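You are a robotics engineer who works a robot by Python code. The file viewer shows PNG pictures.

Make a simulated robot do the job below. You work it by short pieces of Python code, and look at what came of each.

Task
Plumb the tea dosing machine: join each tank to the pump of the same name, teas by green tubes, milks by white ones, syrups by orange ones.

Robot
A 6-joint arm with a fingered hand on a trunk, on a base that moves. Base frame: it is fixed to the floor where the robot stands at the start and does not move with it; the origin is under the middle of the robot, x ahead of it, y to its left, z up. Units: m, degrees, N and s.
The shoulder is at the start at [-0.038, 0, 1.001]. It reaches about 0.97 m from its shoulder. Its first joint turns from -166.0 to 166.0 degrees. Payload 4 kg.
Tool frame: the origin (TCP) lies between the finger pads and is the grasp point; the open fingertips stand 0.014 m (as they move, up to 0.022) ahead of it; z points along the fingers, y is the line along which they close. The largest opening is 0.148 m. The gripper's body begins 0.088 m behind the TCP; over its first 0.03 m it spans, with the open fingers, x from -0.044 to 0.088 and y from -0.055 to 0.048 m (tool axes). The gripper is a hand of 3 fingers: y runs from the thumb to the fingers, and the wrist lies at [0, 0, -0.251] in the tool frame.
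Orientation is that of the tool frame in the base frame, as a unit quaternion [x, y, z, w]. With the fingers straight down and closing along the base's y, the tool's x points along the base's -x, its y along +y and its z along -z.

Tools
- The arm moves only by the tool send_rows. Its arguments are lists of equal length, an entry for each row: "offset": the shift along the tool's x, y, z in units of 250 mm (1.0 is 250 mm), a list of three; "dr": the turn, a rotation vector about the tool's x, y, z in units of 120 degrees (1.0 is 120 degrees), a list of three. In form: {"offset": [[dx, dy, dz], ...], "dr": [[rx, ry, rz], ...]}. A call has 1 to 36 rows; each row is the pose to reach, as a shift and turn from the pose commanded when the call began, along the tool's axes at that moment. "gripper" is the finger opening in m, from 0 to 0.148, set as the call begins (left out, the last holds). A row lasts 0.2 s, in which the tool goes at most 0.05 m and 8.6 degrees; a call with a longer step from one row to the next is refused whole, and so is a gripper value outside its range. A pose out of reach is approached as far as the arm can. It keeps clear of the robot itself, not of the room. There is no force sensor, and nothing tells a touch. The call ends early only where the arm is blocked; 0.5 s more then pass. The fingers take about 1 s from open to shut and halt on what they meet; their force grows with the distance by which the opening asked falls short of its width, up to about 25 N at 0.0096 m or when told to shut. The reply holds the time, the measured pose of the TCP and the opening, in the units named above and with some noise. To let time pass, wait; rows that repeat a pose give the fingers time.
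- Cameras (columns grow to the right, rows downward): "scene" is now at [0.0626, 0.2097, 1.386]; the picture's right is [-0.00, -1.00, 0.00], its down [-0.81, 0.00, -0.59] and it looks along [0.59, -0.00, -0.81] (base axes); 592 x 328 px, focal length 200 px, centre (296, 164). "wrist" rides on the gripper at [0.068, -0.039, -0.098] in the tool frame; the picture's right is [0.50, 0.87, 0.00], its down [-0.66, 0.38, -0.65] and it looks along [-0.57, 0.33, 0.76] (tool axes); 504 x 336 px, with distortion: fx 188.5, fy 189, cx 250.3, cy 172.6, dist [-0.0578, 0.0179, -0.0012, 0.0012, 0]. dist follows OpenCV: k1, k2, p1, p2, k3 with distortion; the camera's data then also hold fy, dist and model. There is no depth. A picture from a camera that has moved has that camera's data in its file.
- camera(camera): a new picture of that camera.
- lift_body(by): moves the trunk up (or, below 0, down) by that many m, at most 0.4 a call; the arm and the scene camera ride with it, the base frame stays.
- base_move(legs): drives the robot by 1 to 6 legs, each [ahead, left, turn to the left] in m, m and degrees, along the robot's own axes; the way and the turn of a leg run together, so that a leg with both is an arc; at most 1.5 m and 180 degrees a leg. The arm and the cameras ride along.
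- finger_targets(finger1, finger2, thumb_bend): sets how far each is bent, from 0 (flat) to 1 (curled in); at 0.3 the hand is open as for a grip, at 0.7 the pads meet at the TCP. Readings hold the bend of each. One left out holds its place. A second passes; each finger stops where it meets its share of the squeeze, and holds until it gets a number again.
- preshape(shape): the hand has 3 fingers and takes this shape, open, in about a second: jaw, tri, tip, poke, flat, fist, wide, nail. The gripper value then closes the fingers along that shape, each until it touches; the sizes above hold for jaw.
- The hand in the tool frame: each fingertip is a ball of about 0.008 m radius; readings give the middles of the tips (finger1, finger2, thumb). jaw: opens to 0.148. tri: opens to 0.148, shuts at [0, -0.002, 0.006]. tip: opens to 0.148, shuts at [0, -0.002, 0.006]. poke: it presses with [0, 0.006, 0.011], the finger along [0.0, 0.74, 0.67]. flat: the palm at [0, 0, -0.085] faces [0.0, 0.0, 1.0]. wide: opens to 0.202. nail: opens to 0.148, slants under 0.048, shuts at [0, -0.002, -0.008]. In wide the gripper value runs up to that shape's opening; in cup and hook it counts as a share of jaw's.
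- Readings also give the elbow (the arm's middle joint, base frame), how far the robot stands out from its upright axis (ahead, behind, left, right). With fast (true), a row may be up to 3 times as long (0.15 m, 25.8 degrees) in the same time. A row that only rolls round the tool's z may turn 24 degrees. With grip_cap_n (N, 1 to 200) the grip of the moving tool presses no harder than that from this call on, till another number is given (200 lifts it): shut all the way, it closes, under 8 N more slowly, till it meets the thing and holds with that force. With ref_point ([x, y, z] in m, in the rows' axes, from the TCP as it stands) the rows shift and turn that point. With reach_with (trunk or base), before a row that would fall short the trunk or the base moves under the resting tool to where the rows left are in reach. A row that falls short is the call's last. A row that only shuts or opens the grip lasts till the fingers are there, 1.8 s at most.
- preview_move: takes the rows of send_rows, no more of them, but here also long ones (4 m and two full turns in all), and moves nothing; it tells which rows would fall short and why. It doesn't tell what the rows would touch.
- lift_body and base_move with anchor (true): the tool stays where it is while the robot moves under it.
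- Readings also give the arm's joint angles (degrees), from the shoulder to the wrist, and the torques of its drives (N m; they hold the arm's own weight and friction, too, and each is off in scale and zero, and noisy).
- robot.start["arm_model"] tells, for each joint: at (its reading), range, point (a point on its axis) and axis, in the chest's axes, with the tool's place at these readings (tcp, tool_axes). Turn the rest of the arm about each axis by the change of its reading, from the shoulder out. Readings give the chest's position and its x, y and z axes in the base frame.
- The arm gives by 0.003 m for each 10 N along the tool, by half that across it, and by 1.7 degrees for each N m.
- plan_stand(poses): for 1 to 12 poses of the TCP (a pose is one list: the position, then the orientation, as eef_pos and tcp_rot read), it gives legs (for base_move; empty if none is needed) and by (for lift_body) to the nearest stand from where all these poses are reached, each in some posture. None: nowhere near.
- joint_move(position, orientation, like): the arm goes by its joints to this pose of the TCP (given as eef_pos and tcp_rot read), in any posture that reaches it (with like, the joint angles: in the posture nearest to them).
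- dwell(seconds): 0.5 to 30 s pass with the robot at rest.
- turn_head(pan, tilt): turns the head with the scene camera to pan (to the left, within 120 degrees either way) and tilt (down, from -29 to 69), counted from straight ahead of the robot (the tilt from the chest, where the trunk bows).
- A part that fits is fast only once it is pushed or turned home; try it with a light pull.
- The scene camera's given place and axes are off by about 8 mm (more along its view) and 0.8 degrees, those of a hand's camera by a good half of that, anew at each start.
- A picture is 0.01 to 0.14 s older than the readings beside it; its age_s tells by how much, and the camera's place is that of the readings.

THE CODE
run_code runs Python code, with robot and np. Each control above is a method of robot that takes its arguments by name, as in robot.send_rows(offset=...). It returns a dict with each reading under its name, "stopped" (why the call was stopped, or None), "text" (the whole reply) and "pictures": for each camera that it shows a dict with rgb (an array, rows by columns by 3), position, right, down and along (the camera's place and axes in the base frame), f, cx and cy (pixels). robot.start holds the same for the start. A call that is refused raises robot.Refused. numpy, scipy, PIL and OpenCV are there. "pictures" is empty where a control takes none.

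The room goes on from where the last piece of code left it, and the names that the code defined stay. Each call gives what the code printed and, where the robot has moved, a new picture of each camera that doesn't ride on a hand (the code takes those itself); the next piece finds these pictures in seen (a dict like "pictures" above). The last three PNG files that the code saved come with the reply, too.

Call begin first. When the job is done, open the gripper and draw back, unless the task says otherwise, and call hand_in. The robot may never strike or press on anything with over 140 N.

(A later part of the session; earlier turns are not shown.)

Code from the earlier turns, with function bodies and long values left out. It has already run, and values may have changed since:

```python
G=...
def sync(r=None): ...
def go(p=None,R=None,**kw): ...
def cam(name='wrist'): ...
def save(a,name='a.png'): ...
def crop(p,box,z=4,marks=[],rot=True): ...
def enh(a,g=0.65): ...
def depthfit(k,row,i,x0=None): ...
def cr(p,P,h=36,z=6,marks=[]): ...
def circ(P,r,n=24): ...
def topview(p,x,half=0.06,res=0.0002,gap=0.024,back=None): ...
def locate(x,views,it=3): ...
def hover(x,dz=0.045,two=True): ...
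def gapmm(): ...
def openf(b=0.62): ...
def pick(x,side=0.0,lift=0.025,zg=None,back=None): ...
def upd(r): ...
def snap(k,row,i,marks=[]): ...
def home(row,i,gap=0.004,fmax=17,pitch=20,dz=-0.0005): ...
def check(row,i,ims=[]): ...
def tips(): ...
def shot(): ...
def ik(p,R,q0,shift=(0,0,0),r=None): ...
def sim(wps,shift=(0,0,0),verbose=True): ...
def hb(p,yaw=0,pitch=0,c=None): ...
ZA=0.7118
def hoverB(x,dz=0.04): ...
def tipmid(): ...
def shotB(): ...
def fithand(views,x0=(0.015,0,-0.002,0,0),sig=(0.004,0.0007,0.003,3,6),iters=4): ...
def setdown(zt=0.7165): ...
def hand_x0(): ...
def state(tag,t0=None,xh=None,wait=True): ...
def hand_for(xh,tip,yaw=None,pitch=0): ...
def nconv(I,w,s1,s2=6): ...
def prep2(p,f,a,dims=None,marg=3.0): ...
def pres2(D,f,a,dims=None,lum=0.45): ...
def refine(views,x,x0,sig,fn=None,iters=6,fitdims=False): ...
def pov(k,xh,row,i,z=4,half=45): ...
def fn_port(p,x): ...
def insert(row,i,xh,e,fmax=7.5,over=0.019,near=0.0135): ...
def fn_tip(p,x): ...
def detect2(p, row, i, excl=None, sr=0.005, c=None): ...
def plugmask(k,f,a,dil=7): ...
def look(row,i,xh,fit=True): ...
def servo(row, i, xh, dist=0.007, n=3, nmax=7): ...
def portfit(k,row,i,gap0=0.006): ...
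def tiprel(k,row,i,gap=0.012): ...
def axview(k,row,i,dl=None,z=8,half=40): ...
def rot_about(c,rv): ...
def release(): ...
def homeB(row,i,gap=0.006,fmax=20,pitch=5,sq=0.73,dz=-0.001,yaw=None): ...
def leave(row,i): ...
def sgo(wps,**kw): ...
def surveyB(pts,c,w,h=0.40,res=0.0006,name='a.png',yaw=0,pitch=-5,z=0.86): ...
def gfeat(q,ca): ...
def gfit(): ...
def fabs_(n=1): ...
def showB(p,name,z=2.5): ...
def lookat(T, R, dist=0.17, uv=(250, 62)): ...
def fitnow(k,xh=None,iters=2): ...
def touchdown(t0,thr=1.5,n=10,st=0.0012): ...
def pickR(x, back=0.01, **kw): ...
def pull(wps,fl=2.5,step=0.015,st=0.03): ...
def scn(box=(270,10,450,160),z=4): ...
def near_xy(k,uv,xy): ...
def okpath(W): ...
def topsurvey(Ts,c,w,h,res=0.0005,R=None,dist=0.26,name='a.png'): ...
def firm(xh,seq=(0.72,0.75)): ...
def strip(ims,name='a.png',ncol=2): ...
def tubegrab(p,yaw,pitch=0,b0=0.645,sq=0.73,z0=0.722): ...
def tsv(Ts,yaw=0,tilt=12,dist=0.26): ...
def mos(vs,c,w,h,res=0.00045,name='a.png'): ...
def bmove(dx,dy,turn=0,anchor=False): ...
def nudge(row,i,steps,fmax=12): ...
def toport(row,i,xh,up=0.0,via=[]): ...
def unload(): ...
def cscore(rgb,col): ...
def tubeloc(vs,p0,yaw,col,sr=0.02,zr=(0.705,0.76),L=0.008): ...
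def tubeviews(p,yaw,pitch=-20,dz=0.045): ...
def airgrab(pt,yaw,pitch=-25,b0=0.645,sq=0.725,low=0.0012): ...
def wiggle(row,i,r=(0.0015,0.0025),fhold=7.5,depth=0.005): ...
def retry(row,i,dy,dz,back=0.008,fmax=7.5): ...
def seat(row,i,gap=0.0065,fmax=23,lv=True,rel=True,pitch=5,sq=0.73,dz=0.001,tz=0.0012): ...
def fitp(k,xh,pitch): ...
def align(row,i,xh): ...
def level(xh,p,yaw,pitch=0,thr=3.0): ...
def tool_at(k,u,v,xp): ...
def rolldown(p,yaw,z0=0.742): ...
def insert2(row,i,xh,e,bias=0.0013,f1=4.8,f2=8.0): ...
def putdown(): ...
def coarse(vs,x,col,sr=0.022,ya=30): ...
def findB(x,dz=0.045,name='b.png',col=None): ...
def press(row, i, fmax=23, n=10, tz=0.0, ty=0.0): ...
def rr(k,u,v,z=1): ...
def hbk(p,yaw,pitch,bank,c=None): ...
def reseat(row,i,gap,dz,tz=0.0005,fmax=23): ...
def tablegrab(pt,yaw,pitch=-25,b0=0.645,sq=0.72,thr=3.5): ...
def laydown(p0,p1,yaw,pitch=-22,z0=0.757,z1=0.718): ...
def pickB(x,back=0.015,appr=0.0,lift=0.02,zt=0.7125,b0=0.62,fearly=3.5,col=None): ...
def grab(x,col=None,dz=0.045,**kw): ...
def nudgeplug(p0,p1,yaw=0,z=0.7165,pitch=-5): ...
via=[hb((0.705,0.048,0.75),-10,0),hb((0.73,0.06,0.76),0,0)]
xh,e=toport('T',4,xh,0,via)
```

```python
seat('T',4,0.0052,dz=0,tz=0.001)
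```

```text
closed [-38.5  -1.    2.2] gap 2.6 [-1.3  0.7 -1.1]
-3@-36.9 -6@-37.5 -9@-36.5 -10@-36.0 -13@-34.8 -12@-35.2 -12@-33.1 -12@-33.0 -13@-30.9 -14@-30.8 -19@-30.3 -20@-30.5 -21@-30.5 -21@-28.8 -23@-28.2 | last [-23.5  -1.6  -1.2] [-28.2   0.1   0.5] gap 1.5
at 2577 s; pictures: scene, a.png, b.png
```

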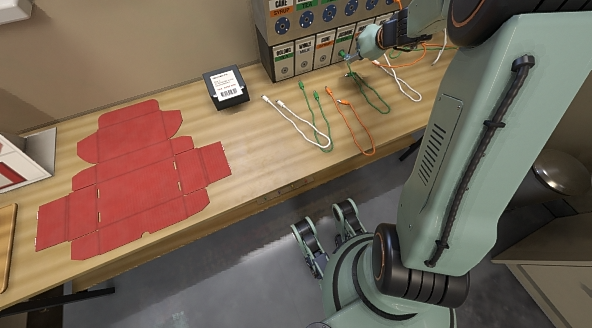

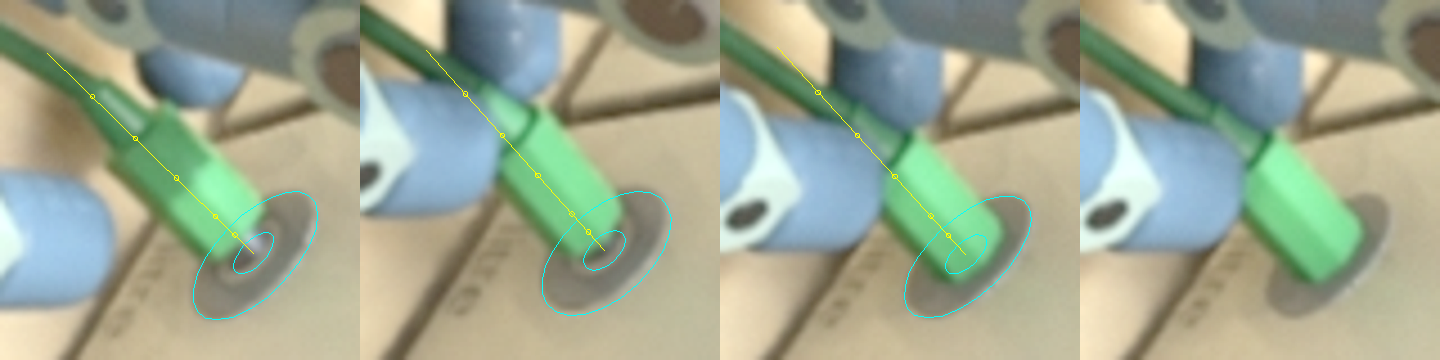

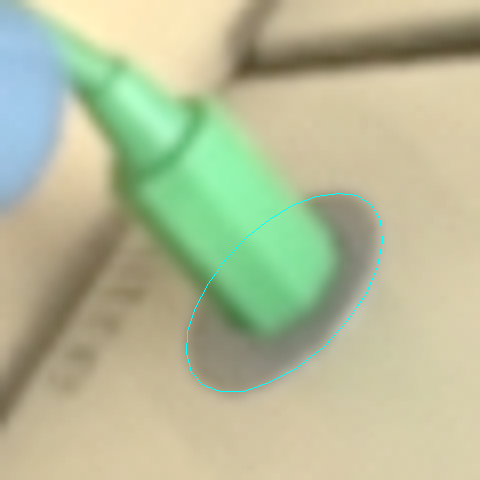

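```python
go(G.cp+[-0.03,0,0.03],step=0.02)
bmove(0,0.12)
vs=tsv([(0.70,0.10),(0.70,0.22),(0.58,0.15)])
mos(vs,(0.63,0.15),0.42,0.42);
```

```text
None [0.0377, 0.477, 16.4] chest [0.118 0.452 0.882] pinch [0.715 0.199 0.826] [37.4, 11.1, 0.0, 107.4, 76.3, 32.6, 84.6]
Traceback (most recent call last):
  File "code241", line 4, in <module>
    mos(vs,(0.63,0.15),0.42,0.42);
    ~~~^^^^^^^^^^^^^^^^^^^^^^^^^^
  File "code130", line 16, in mos
    a=rtab(k,c,w,h,res)
ValueError: operands could not be broadcast together with shapes (2,) (1,933,3)
at 2586 s; pictures: scene
```

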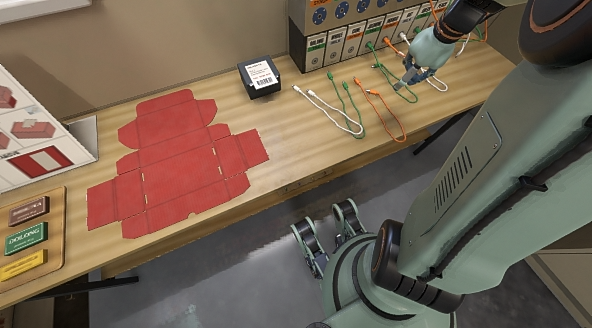

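```python
mos(vs,(0.63,0.15,ZA),0.42,0.42);
```

```text
at 2586 s; pictures: a.png
```

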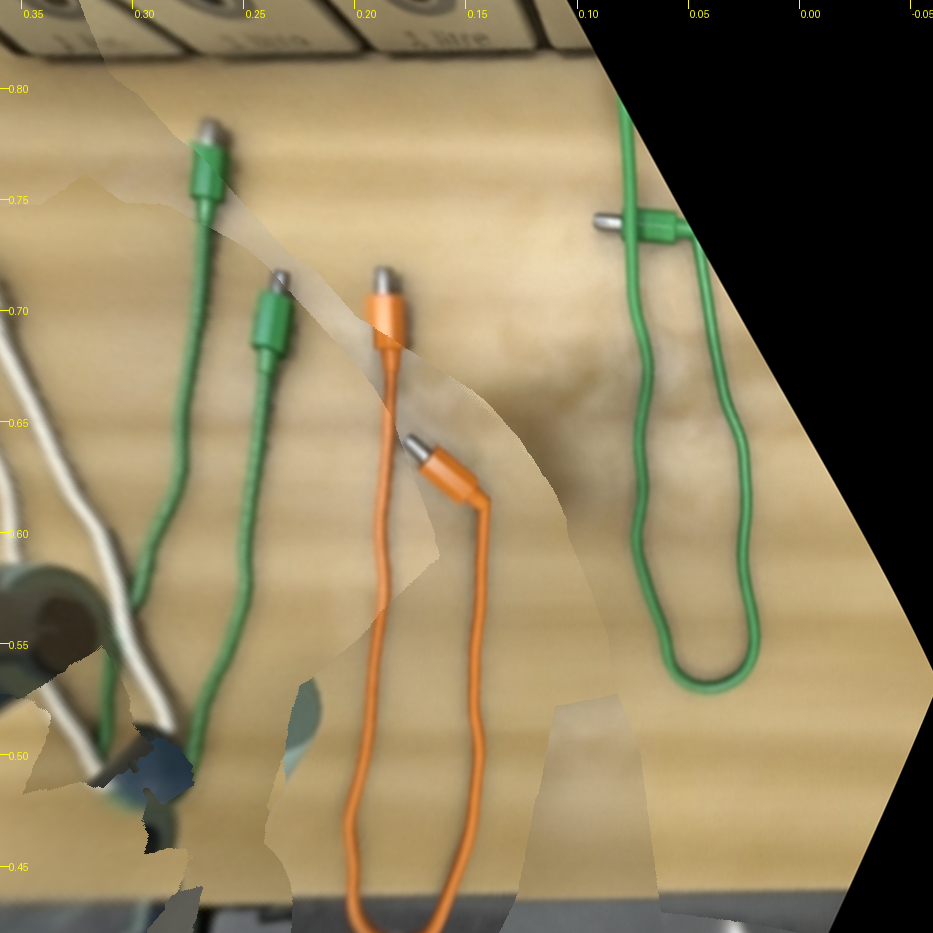

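```python
xh=grab([0.708,0.186,ZA,2,0],'o',dz=0.05)
```

```text
coarse [7.039758e+02 7.087000e-01 1.853000e-01 2.000000e+00]
plug [ 0.7072  0.1866  0.7111  2.3846 -0.1402] 1.11
coarse [6.793221e+02 7.086000e-01 1.866000e-01 2.384600e+00]
recheck -0.7 -1.3 -0.3
down 0.7124 [0.6929 0.186  0.7139] [ 1.7 -0.8  2.7]
shut 11.5 [0.6954 0.1863 0.7147] [-0.4 -0.5  2.6]
shut 10.5 [0.6978 0.1861 0.7152] [-0.1  0.1  1.3]
up plug [16.5  0.2  3.9] [-1.3 -2.4] tips [2.4 0.  4.8] rel z -1.0 gap 10.5 [-0.7  0.3  0.8] cost 0.85
sq 0.75 plug [17.   0.7  4.3] [-0.8 -0.6] tips [2.7 0.5 5.6] rel z -1.3 gap 9.7  cost 0.93
r [12.4 13.6 27.9] z [  5.8   7.1 -38.6] gap 9.7 mid [-0.5  2.4  6.4] bend [0.68, 0.67, 1.0]
at 2607 s; pictures: scene, b.png, a.png
```

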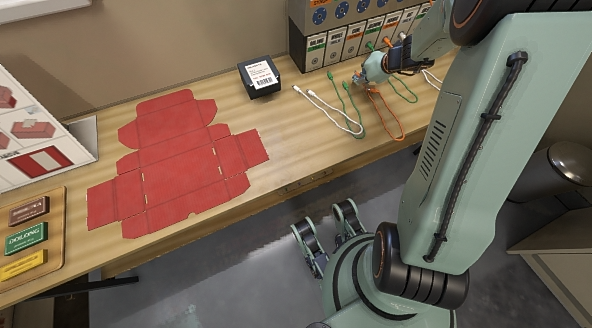

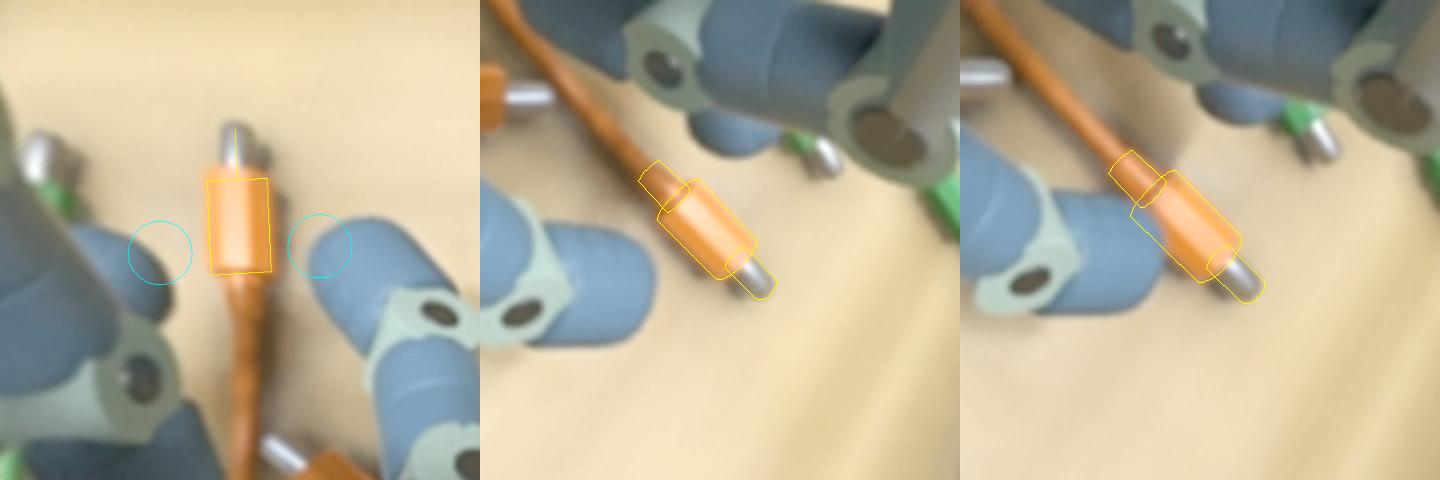

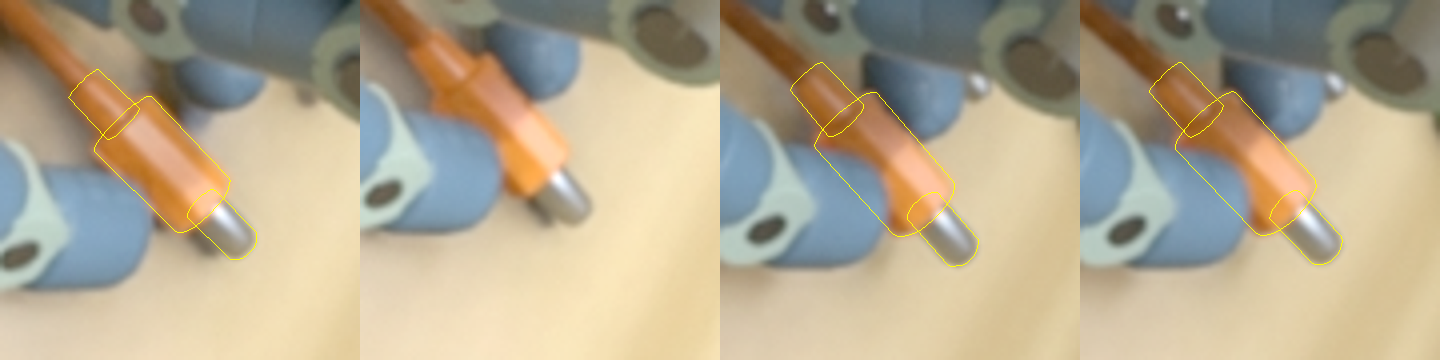

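```python
xh,e=toport('T',3,xh,0.025,[])
print(xh,e)
```

```text
sim ok True end [35. 30.  0. 86. 64. 32. 98.] margin [126.  88.  99.  37.  81.  82.  74.] min|q6| 31.0 maxstep 4.0 E 0.0
 hand [17.5  1.1  3.2] [ 0.2 -1.1] port ([0.9, 0.9], 0.89, 1.0) tip-port [-28.7  -1.5   1.2] axis [ 2.  -0.3] gap 9.7
 hand [17.5  1.1  3.3] [ 1.  -2.4] port ([1.1, -1.3], 0.89, 1.0) tip-port [-21.2  -0.9   0. ] axis [ 2.3 -1.8] gap 9.7
 hand [17.5  1.   3.3] [ 0.9 -2.5] port ([1.7, -1.6], 0.9, 1.0) tip-port [-15.6  -1.3  -0.7] axis [ 1.7 -1.1] gap 9.7
 mean [17.7  1.3  2.9] [ 0.3 -1.3]
 hand [17.7  1.3  2.9] [ 0.3 -1.3] port ([0.3, 0.3], 0.9, 0.89) tip-port [-8.4 -0.2 -1.9] axis [1. 0.] gap 9.7
 hand [17.7  1.3  2.9] [ 0.3 -1.3] port ([0.3, -0.6], 0.89, 0.85) tip-port [-9.1 -0.9  1.6] axis [1. 0.] gap 9.7
 hand [17.7  1.3  2.9] [ 0.3 -1.3] port ([1.5, -2.5], 0.89, 0.84) tip-port [-8.7 -1.2  2. ] axis [1.1 0. ] gap 9.7
[ 1.76544068e-02  1.30270065e-03  2.87728052e-03  2.68044092e-01
 -1.33604245e+00] [-0.007  0.     0.   ]
at 2617 s; pictures: scene, c.png
```

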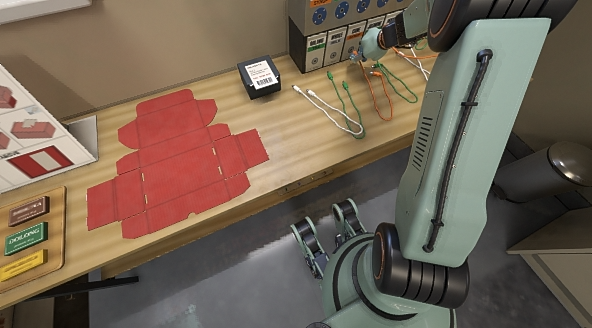

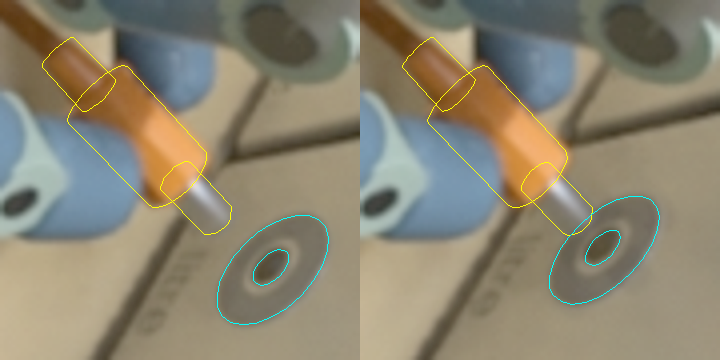

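```python
d=insert2('T',3,xh,e,bias=0.001)
```

```text
-4.0:[-0.4, -0.1, 0.4] -2.5:[0.9, 0.0, -0.6] -1.0:[-0.8, -0.0, -0.2] 0.5:[-0.8, -0.2, 0.3] 2.0:[-0.9, -0.1, 0.4] 3.5:[-1.7, 0.4, -0.8] 5.0:[-3.4, 0.3, -0.9] 6.5:[-4.6, 0.9, -1.1] 8.0:[-5.7, 1.0, -0.5]
stage1 tips [-23.4   1.3   1.2] front est -7.7 gap 7.8
at 2623 s; pictures: scene, a.png
```

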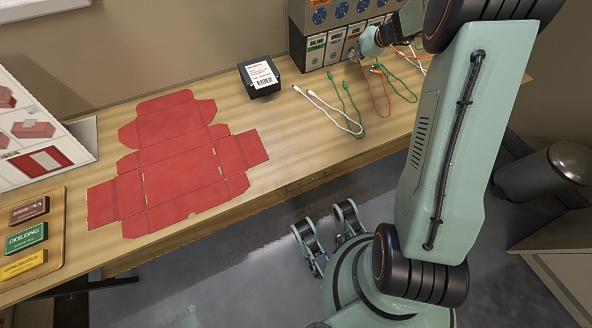

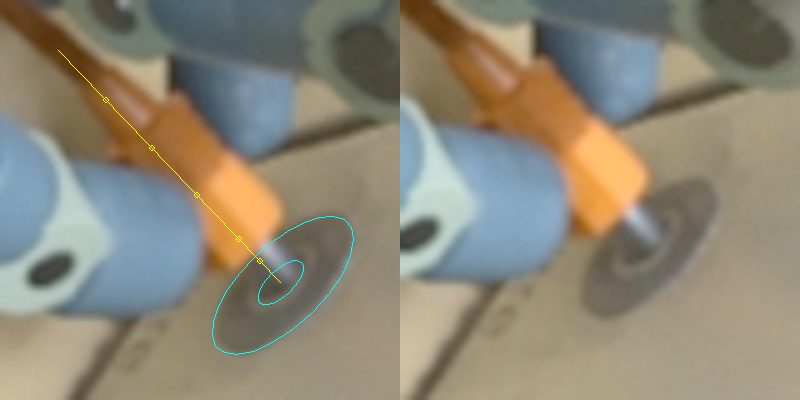

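```python
nudge('T',3,[(1.5,0,0),(1.5,0,-0.3),(1.0,0,0)],fmax=7.5)
```

```text
(1.5, 0, 0) [-4.8  0.9 -1. ] [-21.8   2.    1.8] 7.8
(1.5, 0, -0.3) [-6.5  0.7 -0.8] [-21.3  -0.1   1.1] 7.8
(1.0, 0, 0) [-8.2  1.1  0.2] [-19.7   0.4   1.5] 7.8
at 2626 s; pictures: scene, a.png
```

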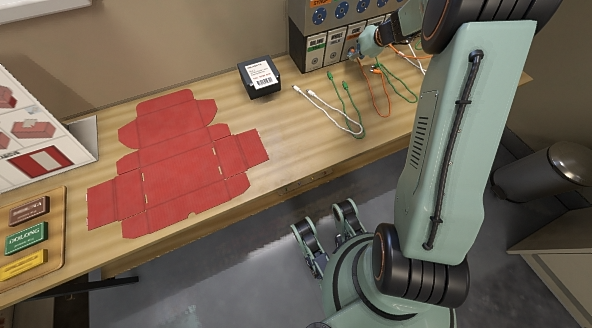

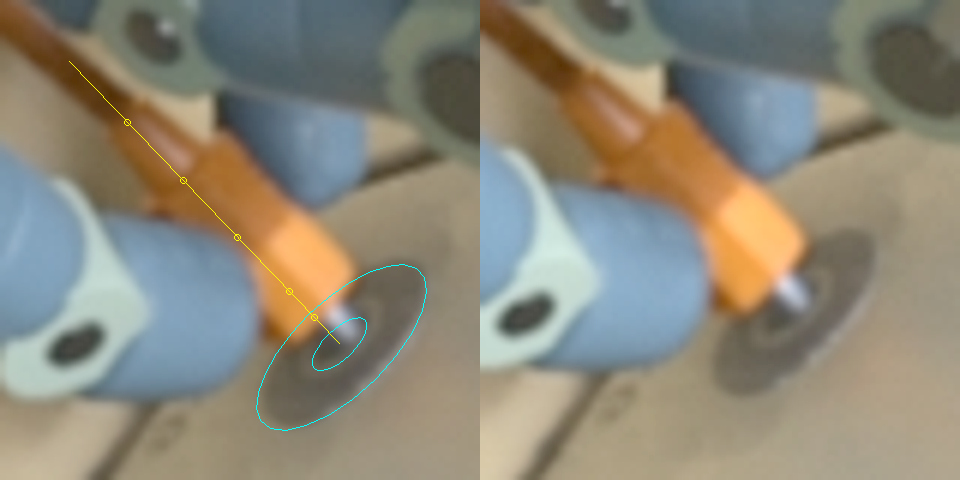

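```python
seat('T',3,0.006,dz=0,tz=0.001)
```

```text
closed [-37.9  -1.7   2.1] gap 1.9 [-2.5  0.4 -0.9]
-5@-38.3 -7@-36.7 -8@-36.9 -9@-36.4 -11@-34.3 -14@-34.9 -13@-32.0 -11@-30.5 -14@-30.4 -16@-31.0 -18@-28.9 -20@-27.4 -21@-29.3 -22@-29.2 -22@-29.2 | last [-22.3   1.8   1.1] [-29.2   0.7   0.2] gap 1.8
at 2649 s; pictures: scene, a.png, b.png
```

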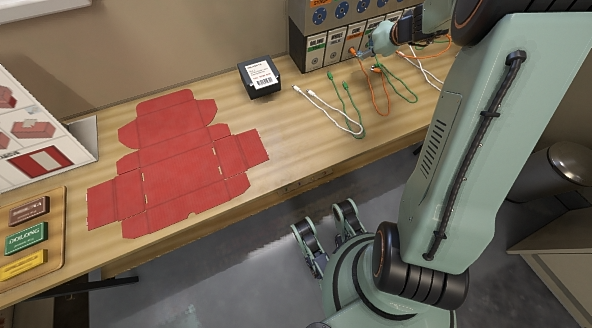

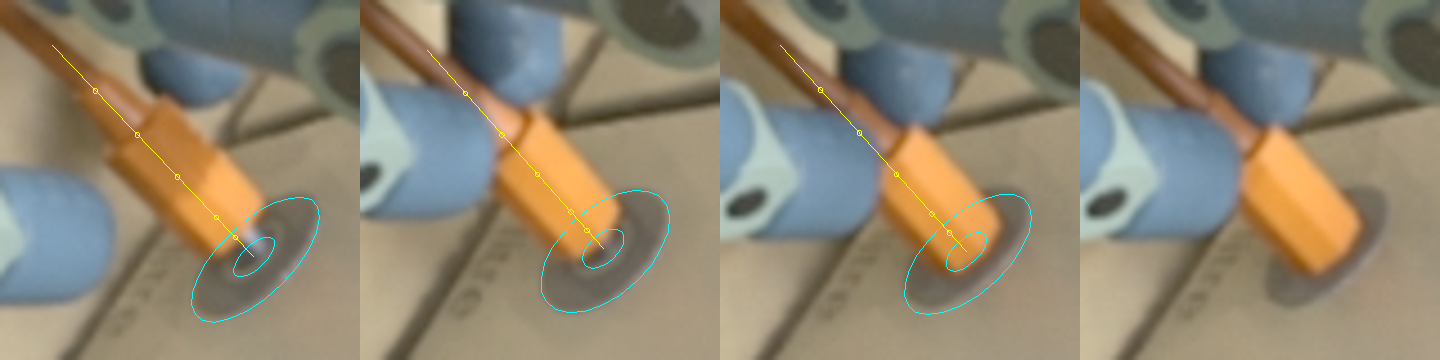

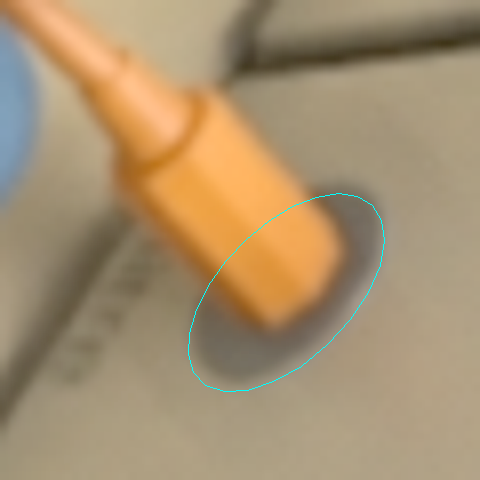

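```python
go(G.cp+[-0.03,0,0.03],step=0.02)
bmove(0,0.13)
vs=tsv([(0.70,0.16),(0.72,0.30),(0.72,0.40),(0.56,0.32),(0.56,0.2)])
mos(vs,(0.63,0.26,ZA),0.46,0.42);
```

```text
None [0.0042, 0.6028, 15.9] chest [0.117 0.581 0.882] pinch [0.712 0.28  0.826] [42.0, 15.3, 0.0, 101.8, 73.2, 36.6, 85.7]
at 2661 s; pictures: scene, a.png
```

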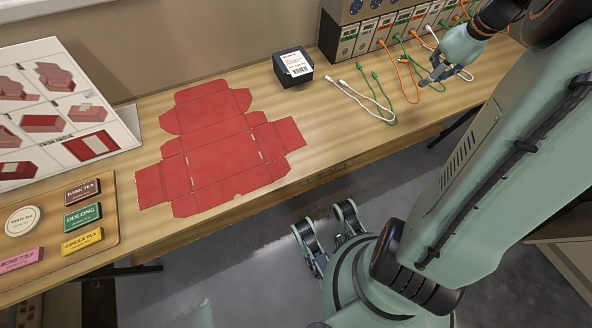

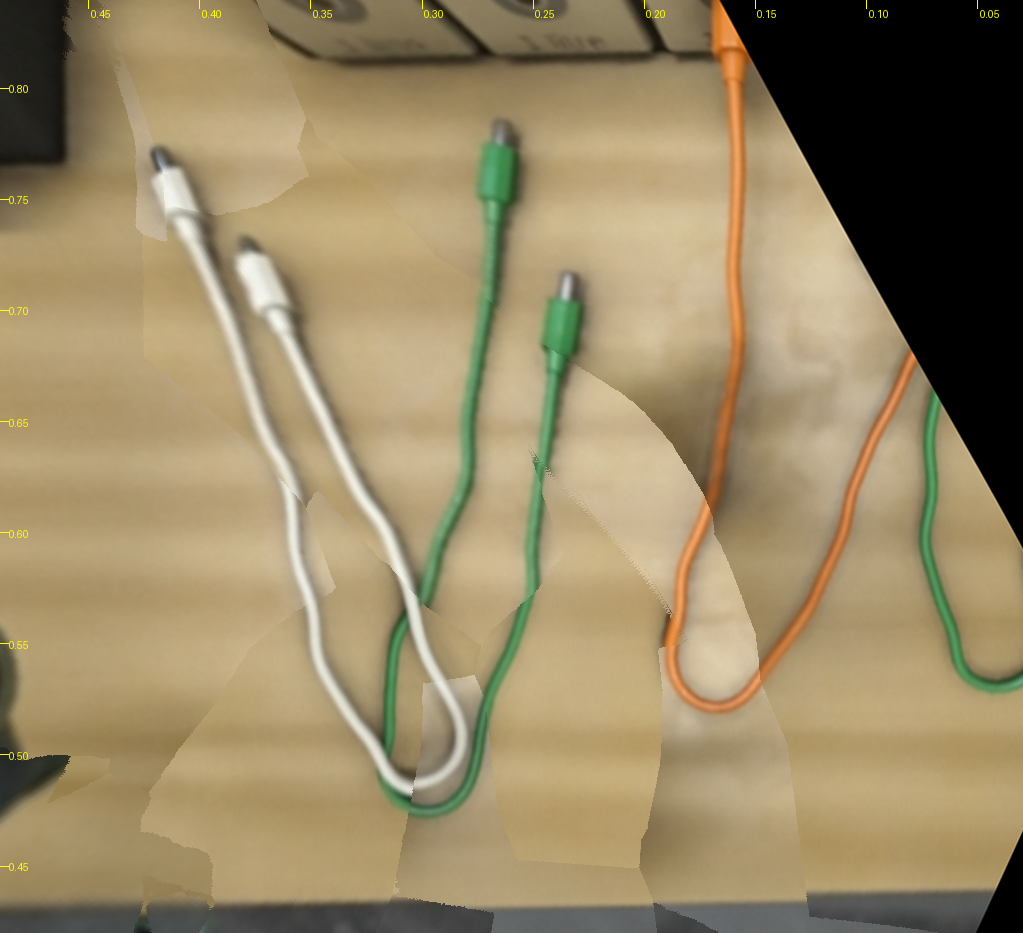

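```python
vs2=tsv([(0.70,0.03)],yaw=0)
vs2+=tsv([(0.68,-0.06)],yaw=0,dist=0.33)
showB(vs2[0],'a.png');showB(vs2[-1],'b.png')
print(G.last['joint angles'])
```

```text
no view (0.68, -0.06)
[52.3, 50.3, 0.0, 26.4, 17.9, 84.5, 145.3]
at 2663 s; pictures: scene, a.png, b.png
```

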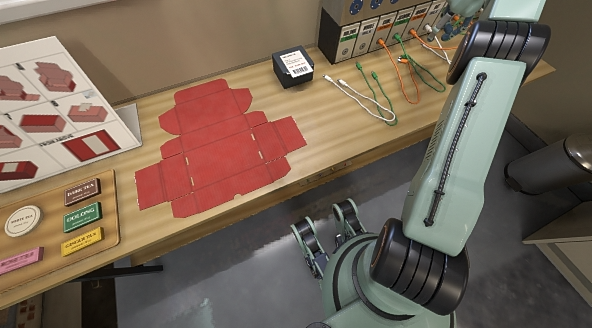

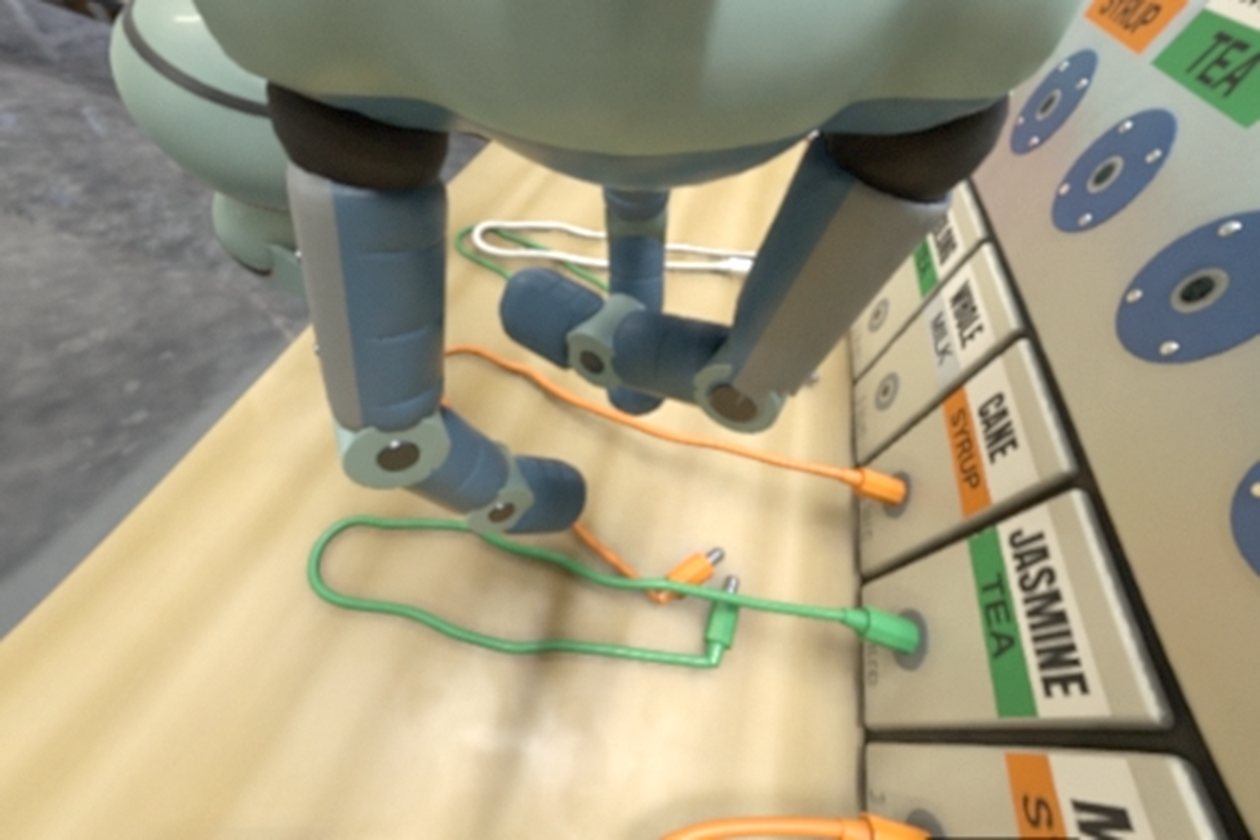

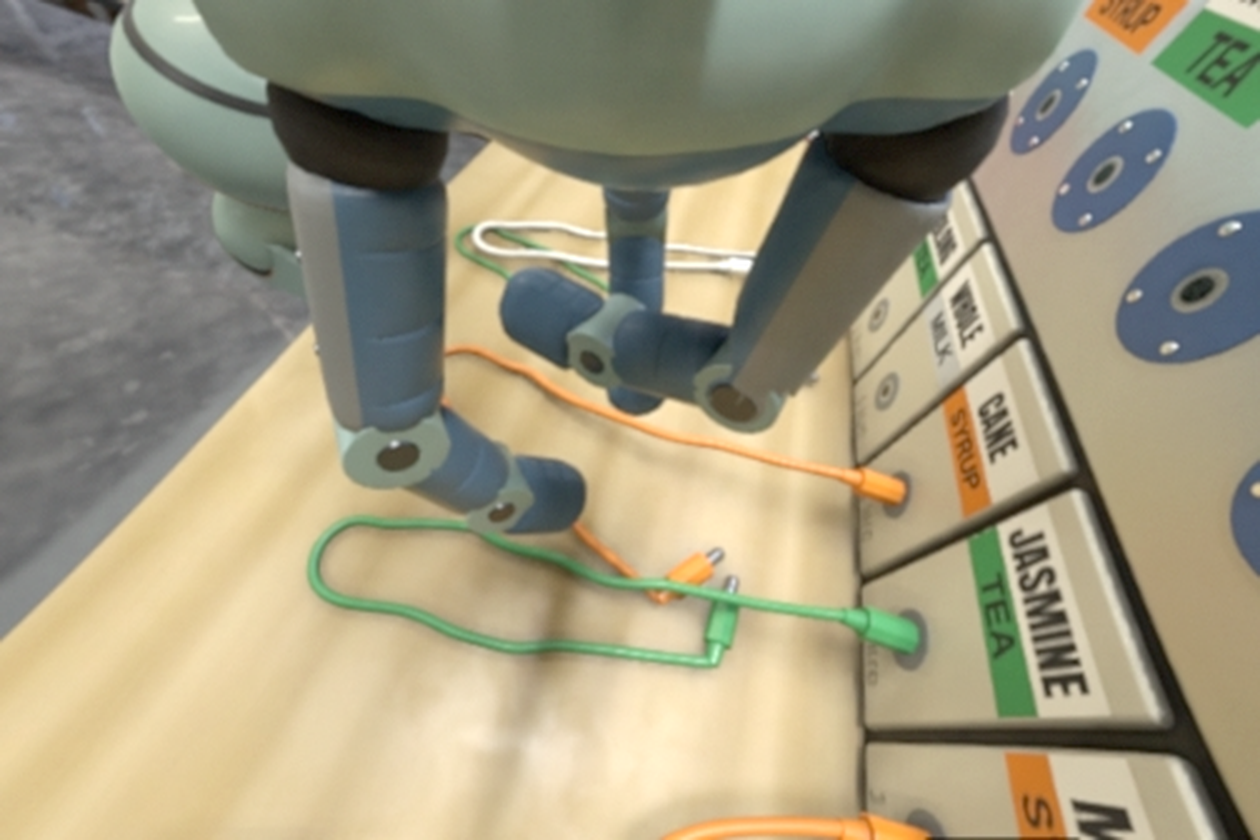

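```python
W=[hb((0.66,0.2,0.85),0,0),hb((0.68,0.34,0.80),10,0)]
print(sim(W),okpath(W));sgo(W)
r=robot.turn_head(pan=-50,tilt=45);sync(r)
k=cam('scene');save(enh(crop(k,(200,60,440,220),5,rot=False),0.8))
```

```text
sim ok True end [ 40.  12.   0. 109.  69.  39.  81.] margin [111.  68.  99.  24.  95.  30.  27.] min|q6| 39.0 maxstep 16.0 E 0.0001
True True
at 2667 s; pictures: scene, a.png
```

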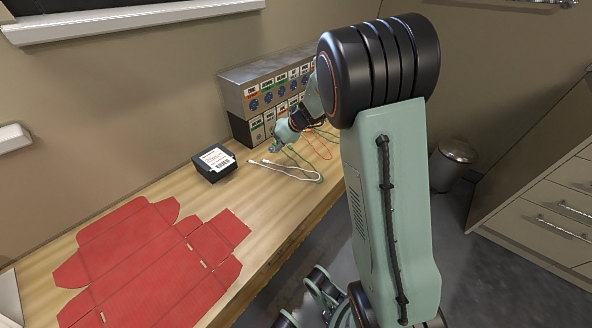

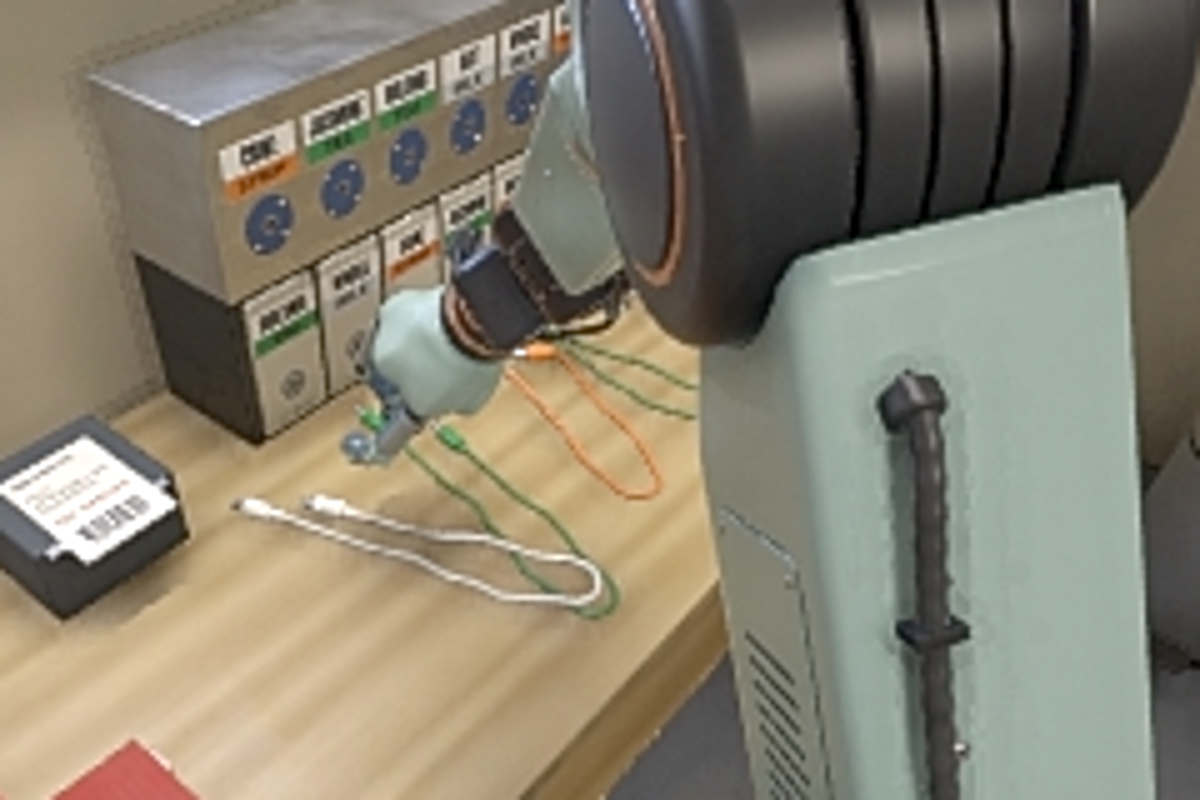

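```python
r=robot.turn_head(pan=-25,tilt=65);sync(r)
xh=grab([0.777,0.264,ZA,-3,0],'g',dz=0.05)
```

```text
coarse [ 8.52934e+02  7.74900e-01  2.64700e-01 -3.00000e+00]
plug [ 0.7731  0.2642  0.7117 -5.9184 -0.3689] 0.97
coarse [ 7.671031e+02  7.745000e-01  2.642000e-01 -5.918400e+00]
recheck -0.5 -0.1 0.1
down 0.7136 [0.7569 0.2666 0.7139] [ 0.  -0.1  2.9]
shut 9.9 [0.7611 0.2654 0.7144] [-0.2  0.2  3.3]
shut 9.1 [0.7634 0.2658 0.7154] [ 0.6 -0.2  1.5]
up plug [18.2  0.1  2.8] [ 1.1 -4.1] tips [ 2.5 -0.6  4.3] rel z -1.5 gap 9.1 [-0.3  0.1 -0. ] cost 0.75
sq 0.75 plug [18.9  0.7  3.6] [-1.3  0.9] tips [ 3.1 -0.   6.5] rel z -2.9 gap 10.2  cost 0.79
r [13.1 13.2 27.2] z [  6.   6. -41.] gap 10.2 mid [0.  1.4 6. ] bend [0.68, 0.68, 1.0]
at 2688 s; pictures: scene, b.png, a.png
```

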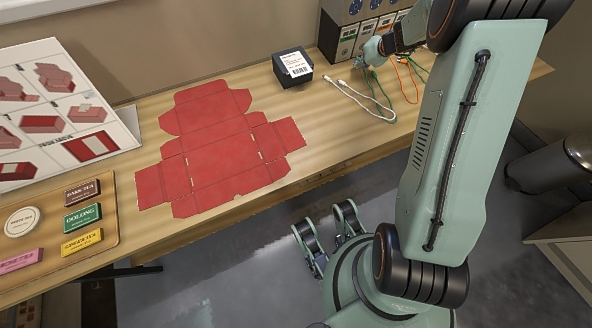

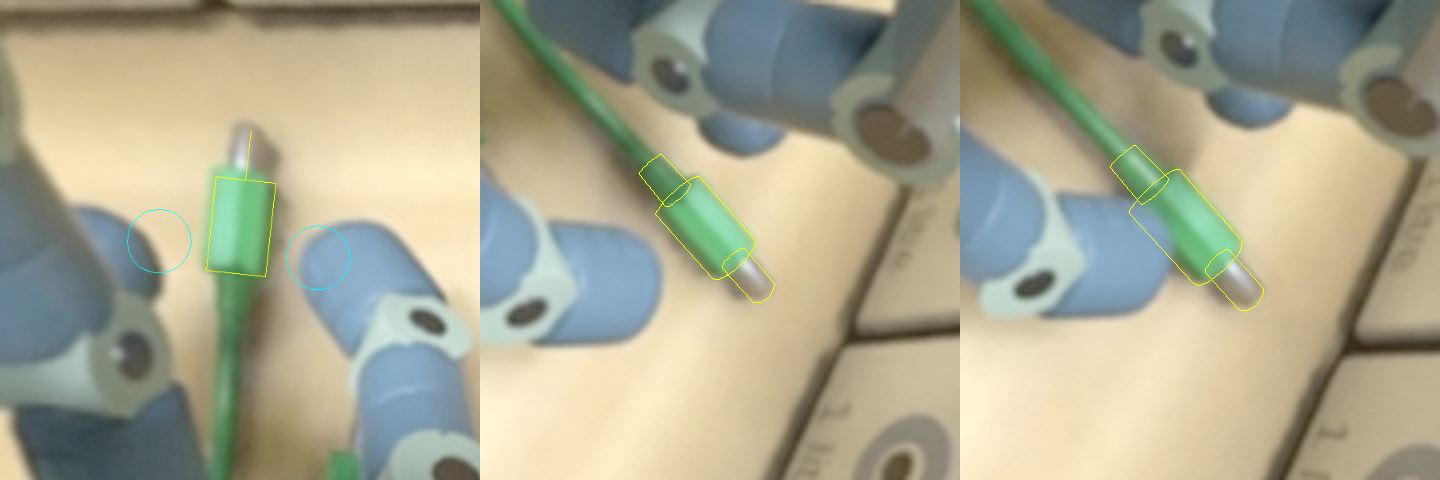

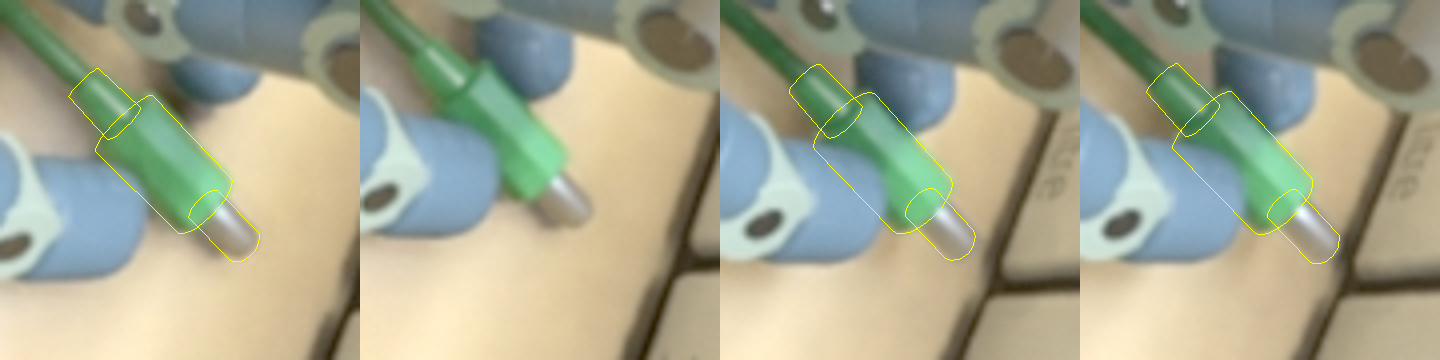

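```python
xh,e=toport('T',1,xh,0.012,[])
print(xh,e)
```

```text
sim ok True end [ 33.  28.   0.  88.  61.  31. 101.] margin [128.  90.  99.  48.  94.  84.  71.] min|q6| 26.0 maxstep 4.0 E 0.0
 hand [19.4  1.1  3.1] [ 0.7 -0.7] port ([1.7, -2.4], 0.87, 1.0) tip-port [-30.5   0.3   1. ] axis [ 3.3 -1.7] gap 9.6
 hand [19.6  1.   3.3] [ 2.7 -4.4] port ([1.7, -1.2], 0.88, 1.0) tip-port [-22.4   2.2  -6. ] axis [ 4.3 -4.9] gap 9.6
 hand [19.5  0.8  3.6] [ 3.5 -5.2] port ([0.7, 0.1], 0.87, 1.0) tip-port [-15.8   3.1  -4.2] axis [ 4.  -3.9] gap 9.6
 mean [20.   1.8  1.9] [ 1.  -1.3]
 hand [20.   1.8  1.9] [ 1.  -1.3] port ([0.6, -1.1], 0.9, 0.9) tip-port [-9.7  0.8 -0.5] axis [1.1 0.1] gap 9.6
 hand [20.   1.8  1.9] [ 1.  -1.3] port ([0.0, 0.5], 0.9, 0.86) tip-port [-7.6  0.6 -1.4] axis [1.1 0. ] gap 9.6
 hand [20.   1.8  1.9] [ 1.  -1.3] port ([1.0, -1.2], 0.89, 0.84) tip-port [-8.2 -0.8  1.1] axis [1.1 0. ] gap 9.6
[ 0.01996746  0.00184645  0.00193784  0.99596051 -1.29480826] [-0.007  0.     0.   ]
at 2697 s; pictures: scene, c.png
```

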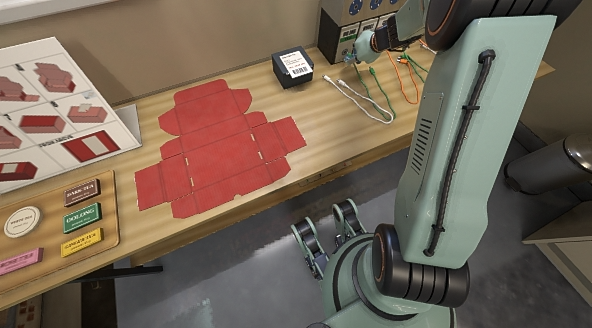

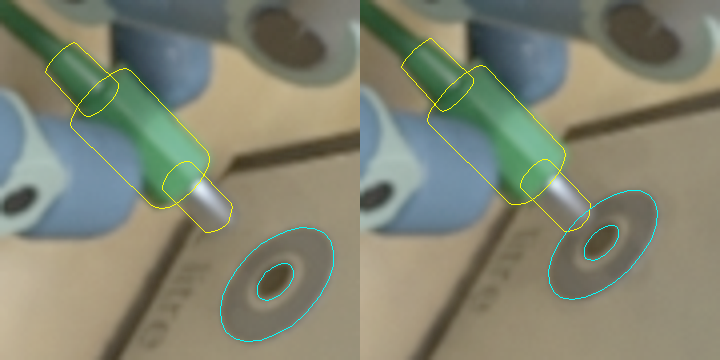

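```python
d=insert2('T',1,xh,e,bias=0.001)
```

```text
-4.0:[-1.1, -0.0, 0.4] -2.5:[0.2, -0.2, 0.3] -1.0:[-0.8, 0.3, 0.6] 0.5:[0.3, -0.1, -0.5] 2.0:[-0.2, -0.2, 0.0] 3.5:[-1.0, 0.5, -1.1] 5.0:[-1.3, 1.2, -1.4] 6.5:[-2.3, 0.9, -1.3] 8.0:[-4.2, 0.7, -1.7] 9.5:[-5.5, 0.7, -0.8]
stage1 tips [-24.7  -0.7   1.3] front est -7.1 gap 8.9 
11.0:[-4.3, 0.9, -1.3] 12.5:[-6.0, 0.4, -1.0] 14.0:[-6.9, 1.5, -1.2] 15.5:[-8.7, 0.9, -0.9]
stage2 tips [-21.5  -1.    0.8] gap 8.9
at 2706 s; pictures: scene, a.png
```

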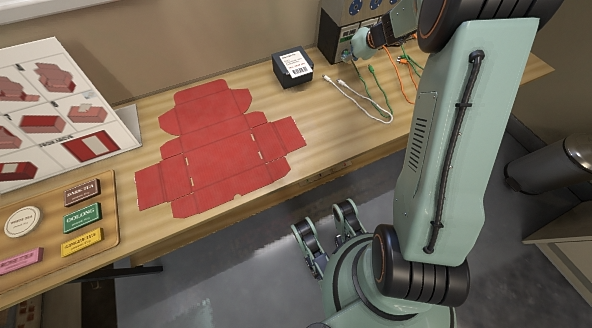

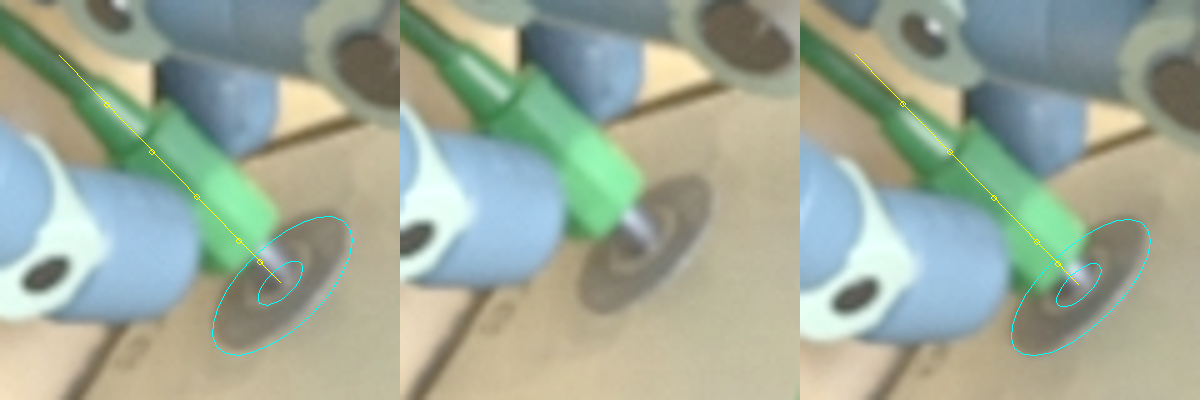

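```python
seat('T',1,0.0052,dz=0,tz=0.001)
```

```text
closed [-37.6  -0.1   0.9] gap 2.9 [-3.5 -0.2 -1.3]
-4@-37.5 -8@-37.2 -11@-35.9 -14@-35.6 -14@-35.0 -17@-36.2 -13@-31.1 -15@-29.9 -17@-30.4 -18@-30.0 -20@-30.4 -23@-30.8 -22@-28.3 -21@-28.2 | last [-21.3  -0.8  -4.2] [-28.2  -0.2  -0.4] gap 1.9
at 2729 s; pictures: scene, a.png, b.png
```

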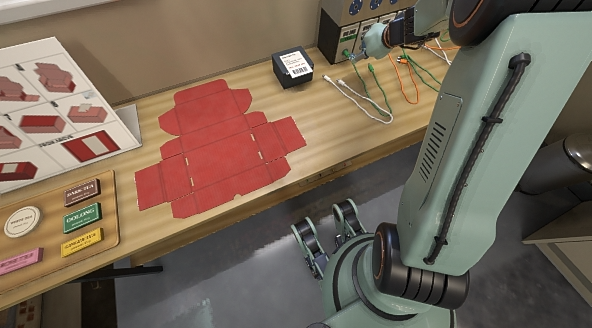

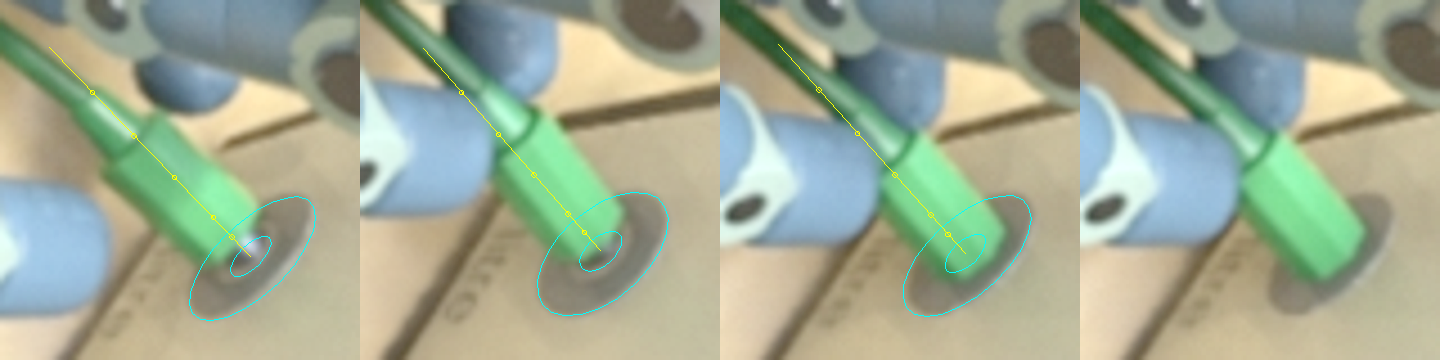

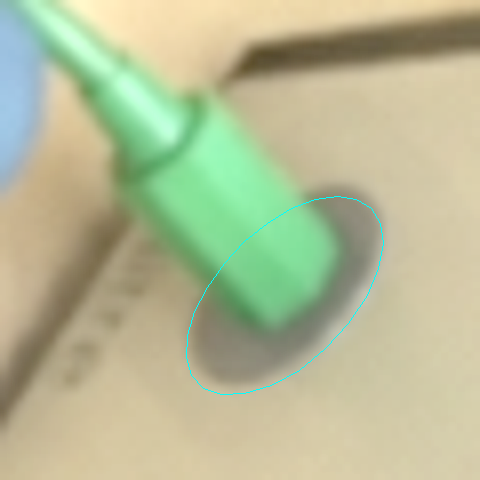

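```python
go(G.cp+[-0.03,0,0.03],step=0.02)
vs=tsv([(0.72,0.24),(0.72,0.38),(0.56,0.32)])
mos(vs,(0.63,0.30,ZA),0.42,0.42);
```

```text
at 2736 s; pictures: scene, a.png
```

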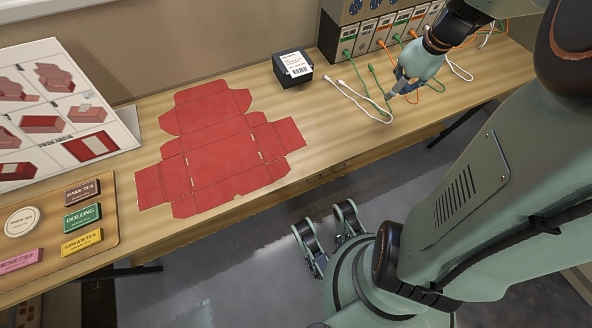

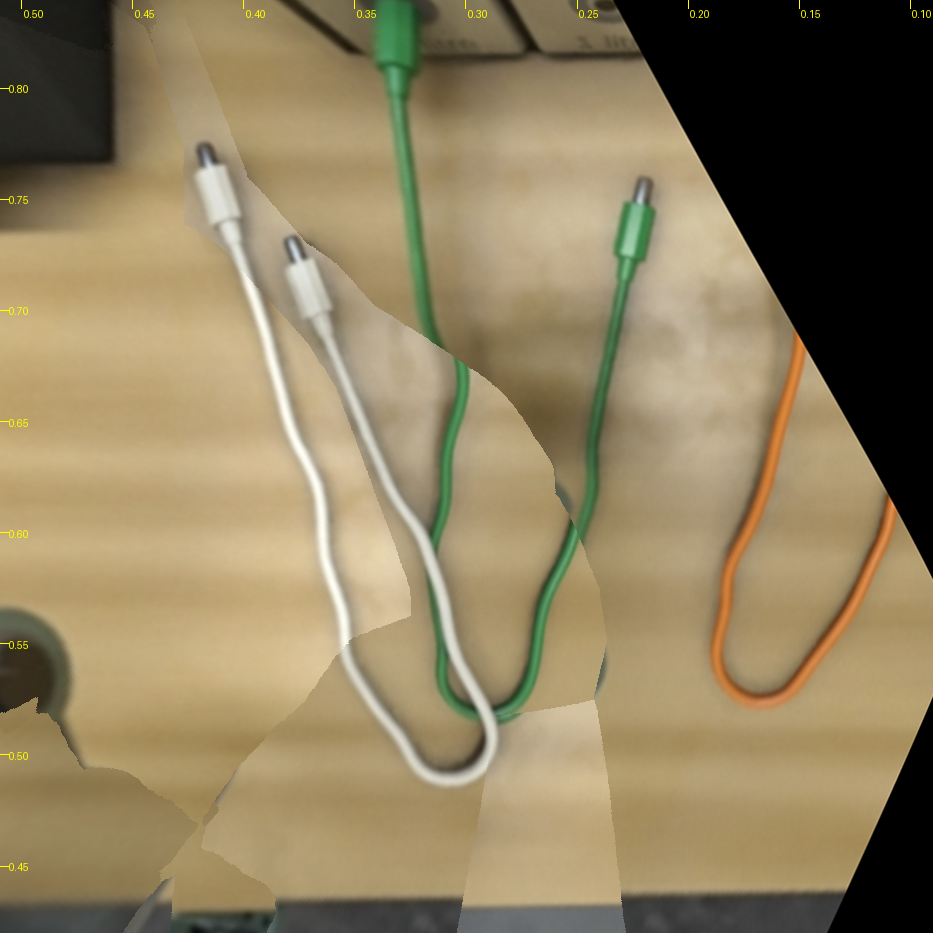

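```python
xh=grab([0.748,0.222,ZA,-10,0],'g',dz=0.05)
```

```text
coarse [ 8.371698e+02  7.480000e-01  2.234000e-01 -1.000000e+01]
plug [  0.7462   0.2235   0.7114 -11.6092  -0.3556] 1.08
coarse [ 7.755402e+02  7.476000e-01  2.235000e-01 -1.160920e+01]
recheck -0.5 -0.0 -0.1
down 0.7136 [0.7309 0.2277 0.7139] [ 2.9 -1.1  5.8]
shut 10.8 [0.7338 0.2274 0.7141] [ 0.6 -0.9  4.7]
shut 9.9 [0.7359 0.2267 0.7146] [ 0.9 -0.4  0.2]
up plug [18.4  0.9  2.5] [ 1.6 -0.9] tips [ 2.4 -0.2  5.1] rel z -2.5 gap 9.9 [ 0.1 -0.1 -0.1] cost 0.80
sq 0.75 plug [19.   0.6  3.4] [ 1.4 -0.3] tips [ 2.5 -0.5  5.5] rel z -2.1 gap 8.7  cost 0.86
r [13.  12.2 27.1] z [  6.9   6.  -41.5] gap 8.7 mid [0.4 2.6 6.4] bend [0.67, 0.68, 1.0]
at 2756 s; pictures: scene, b.png, a.png
```

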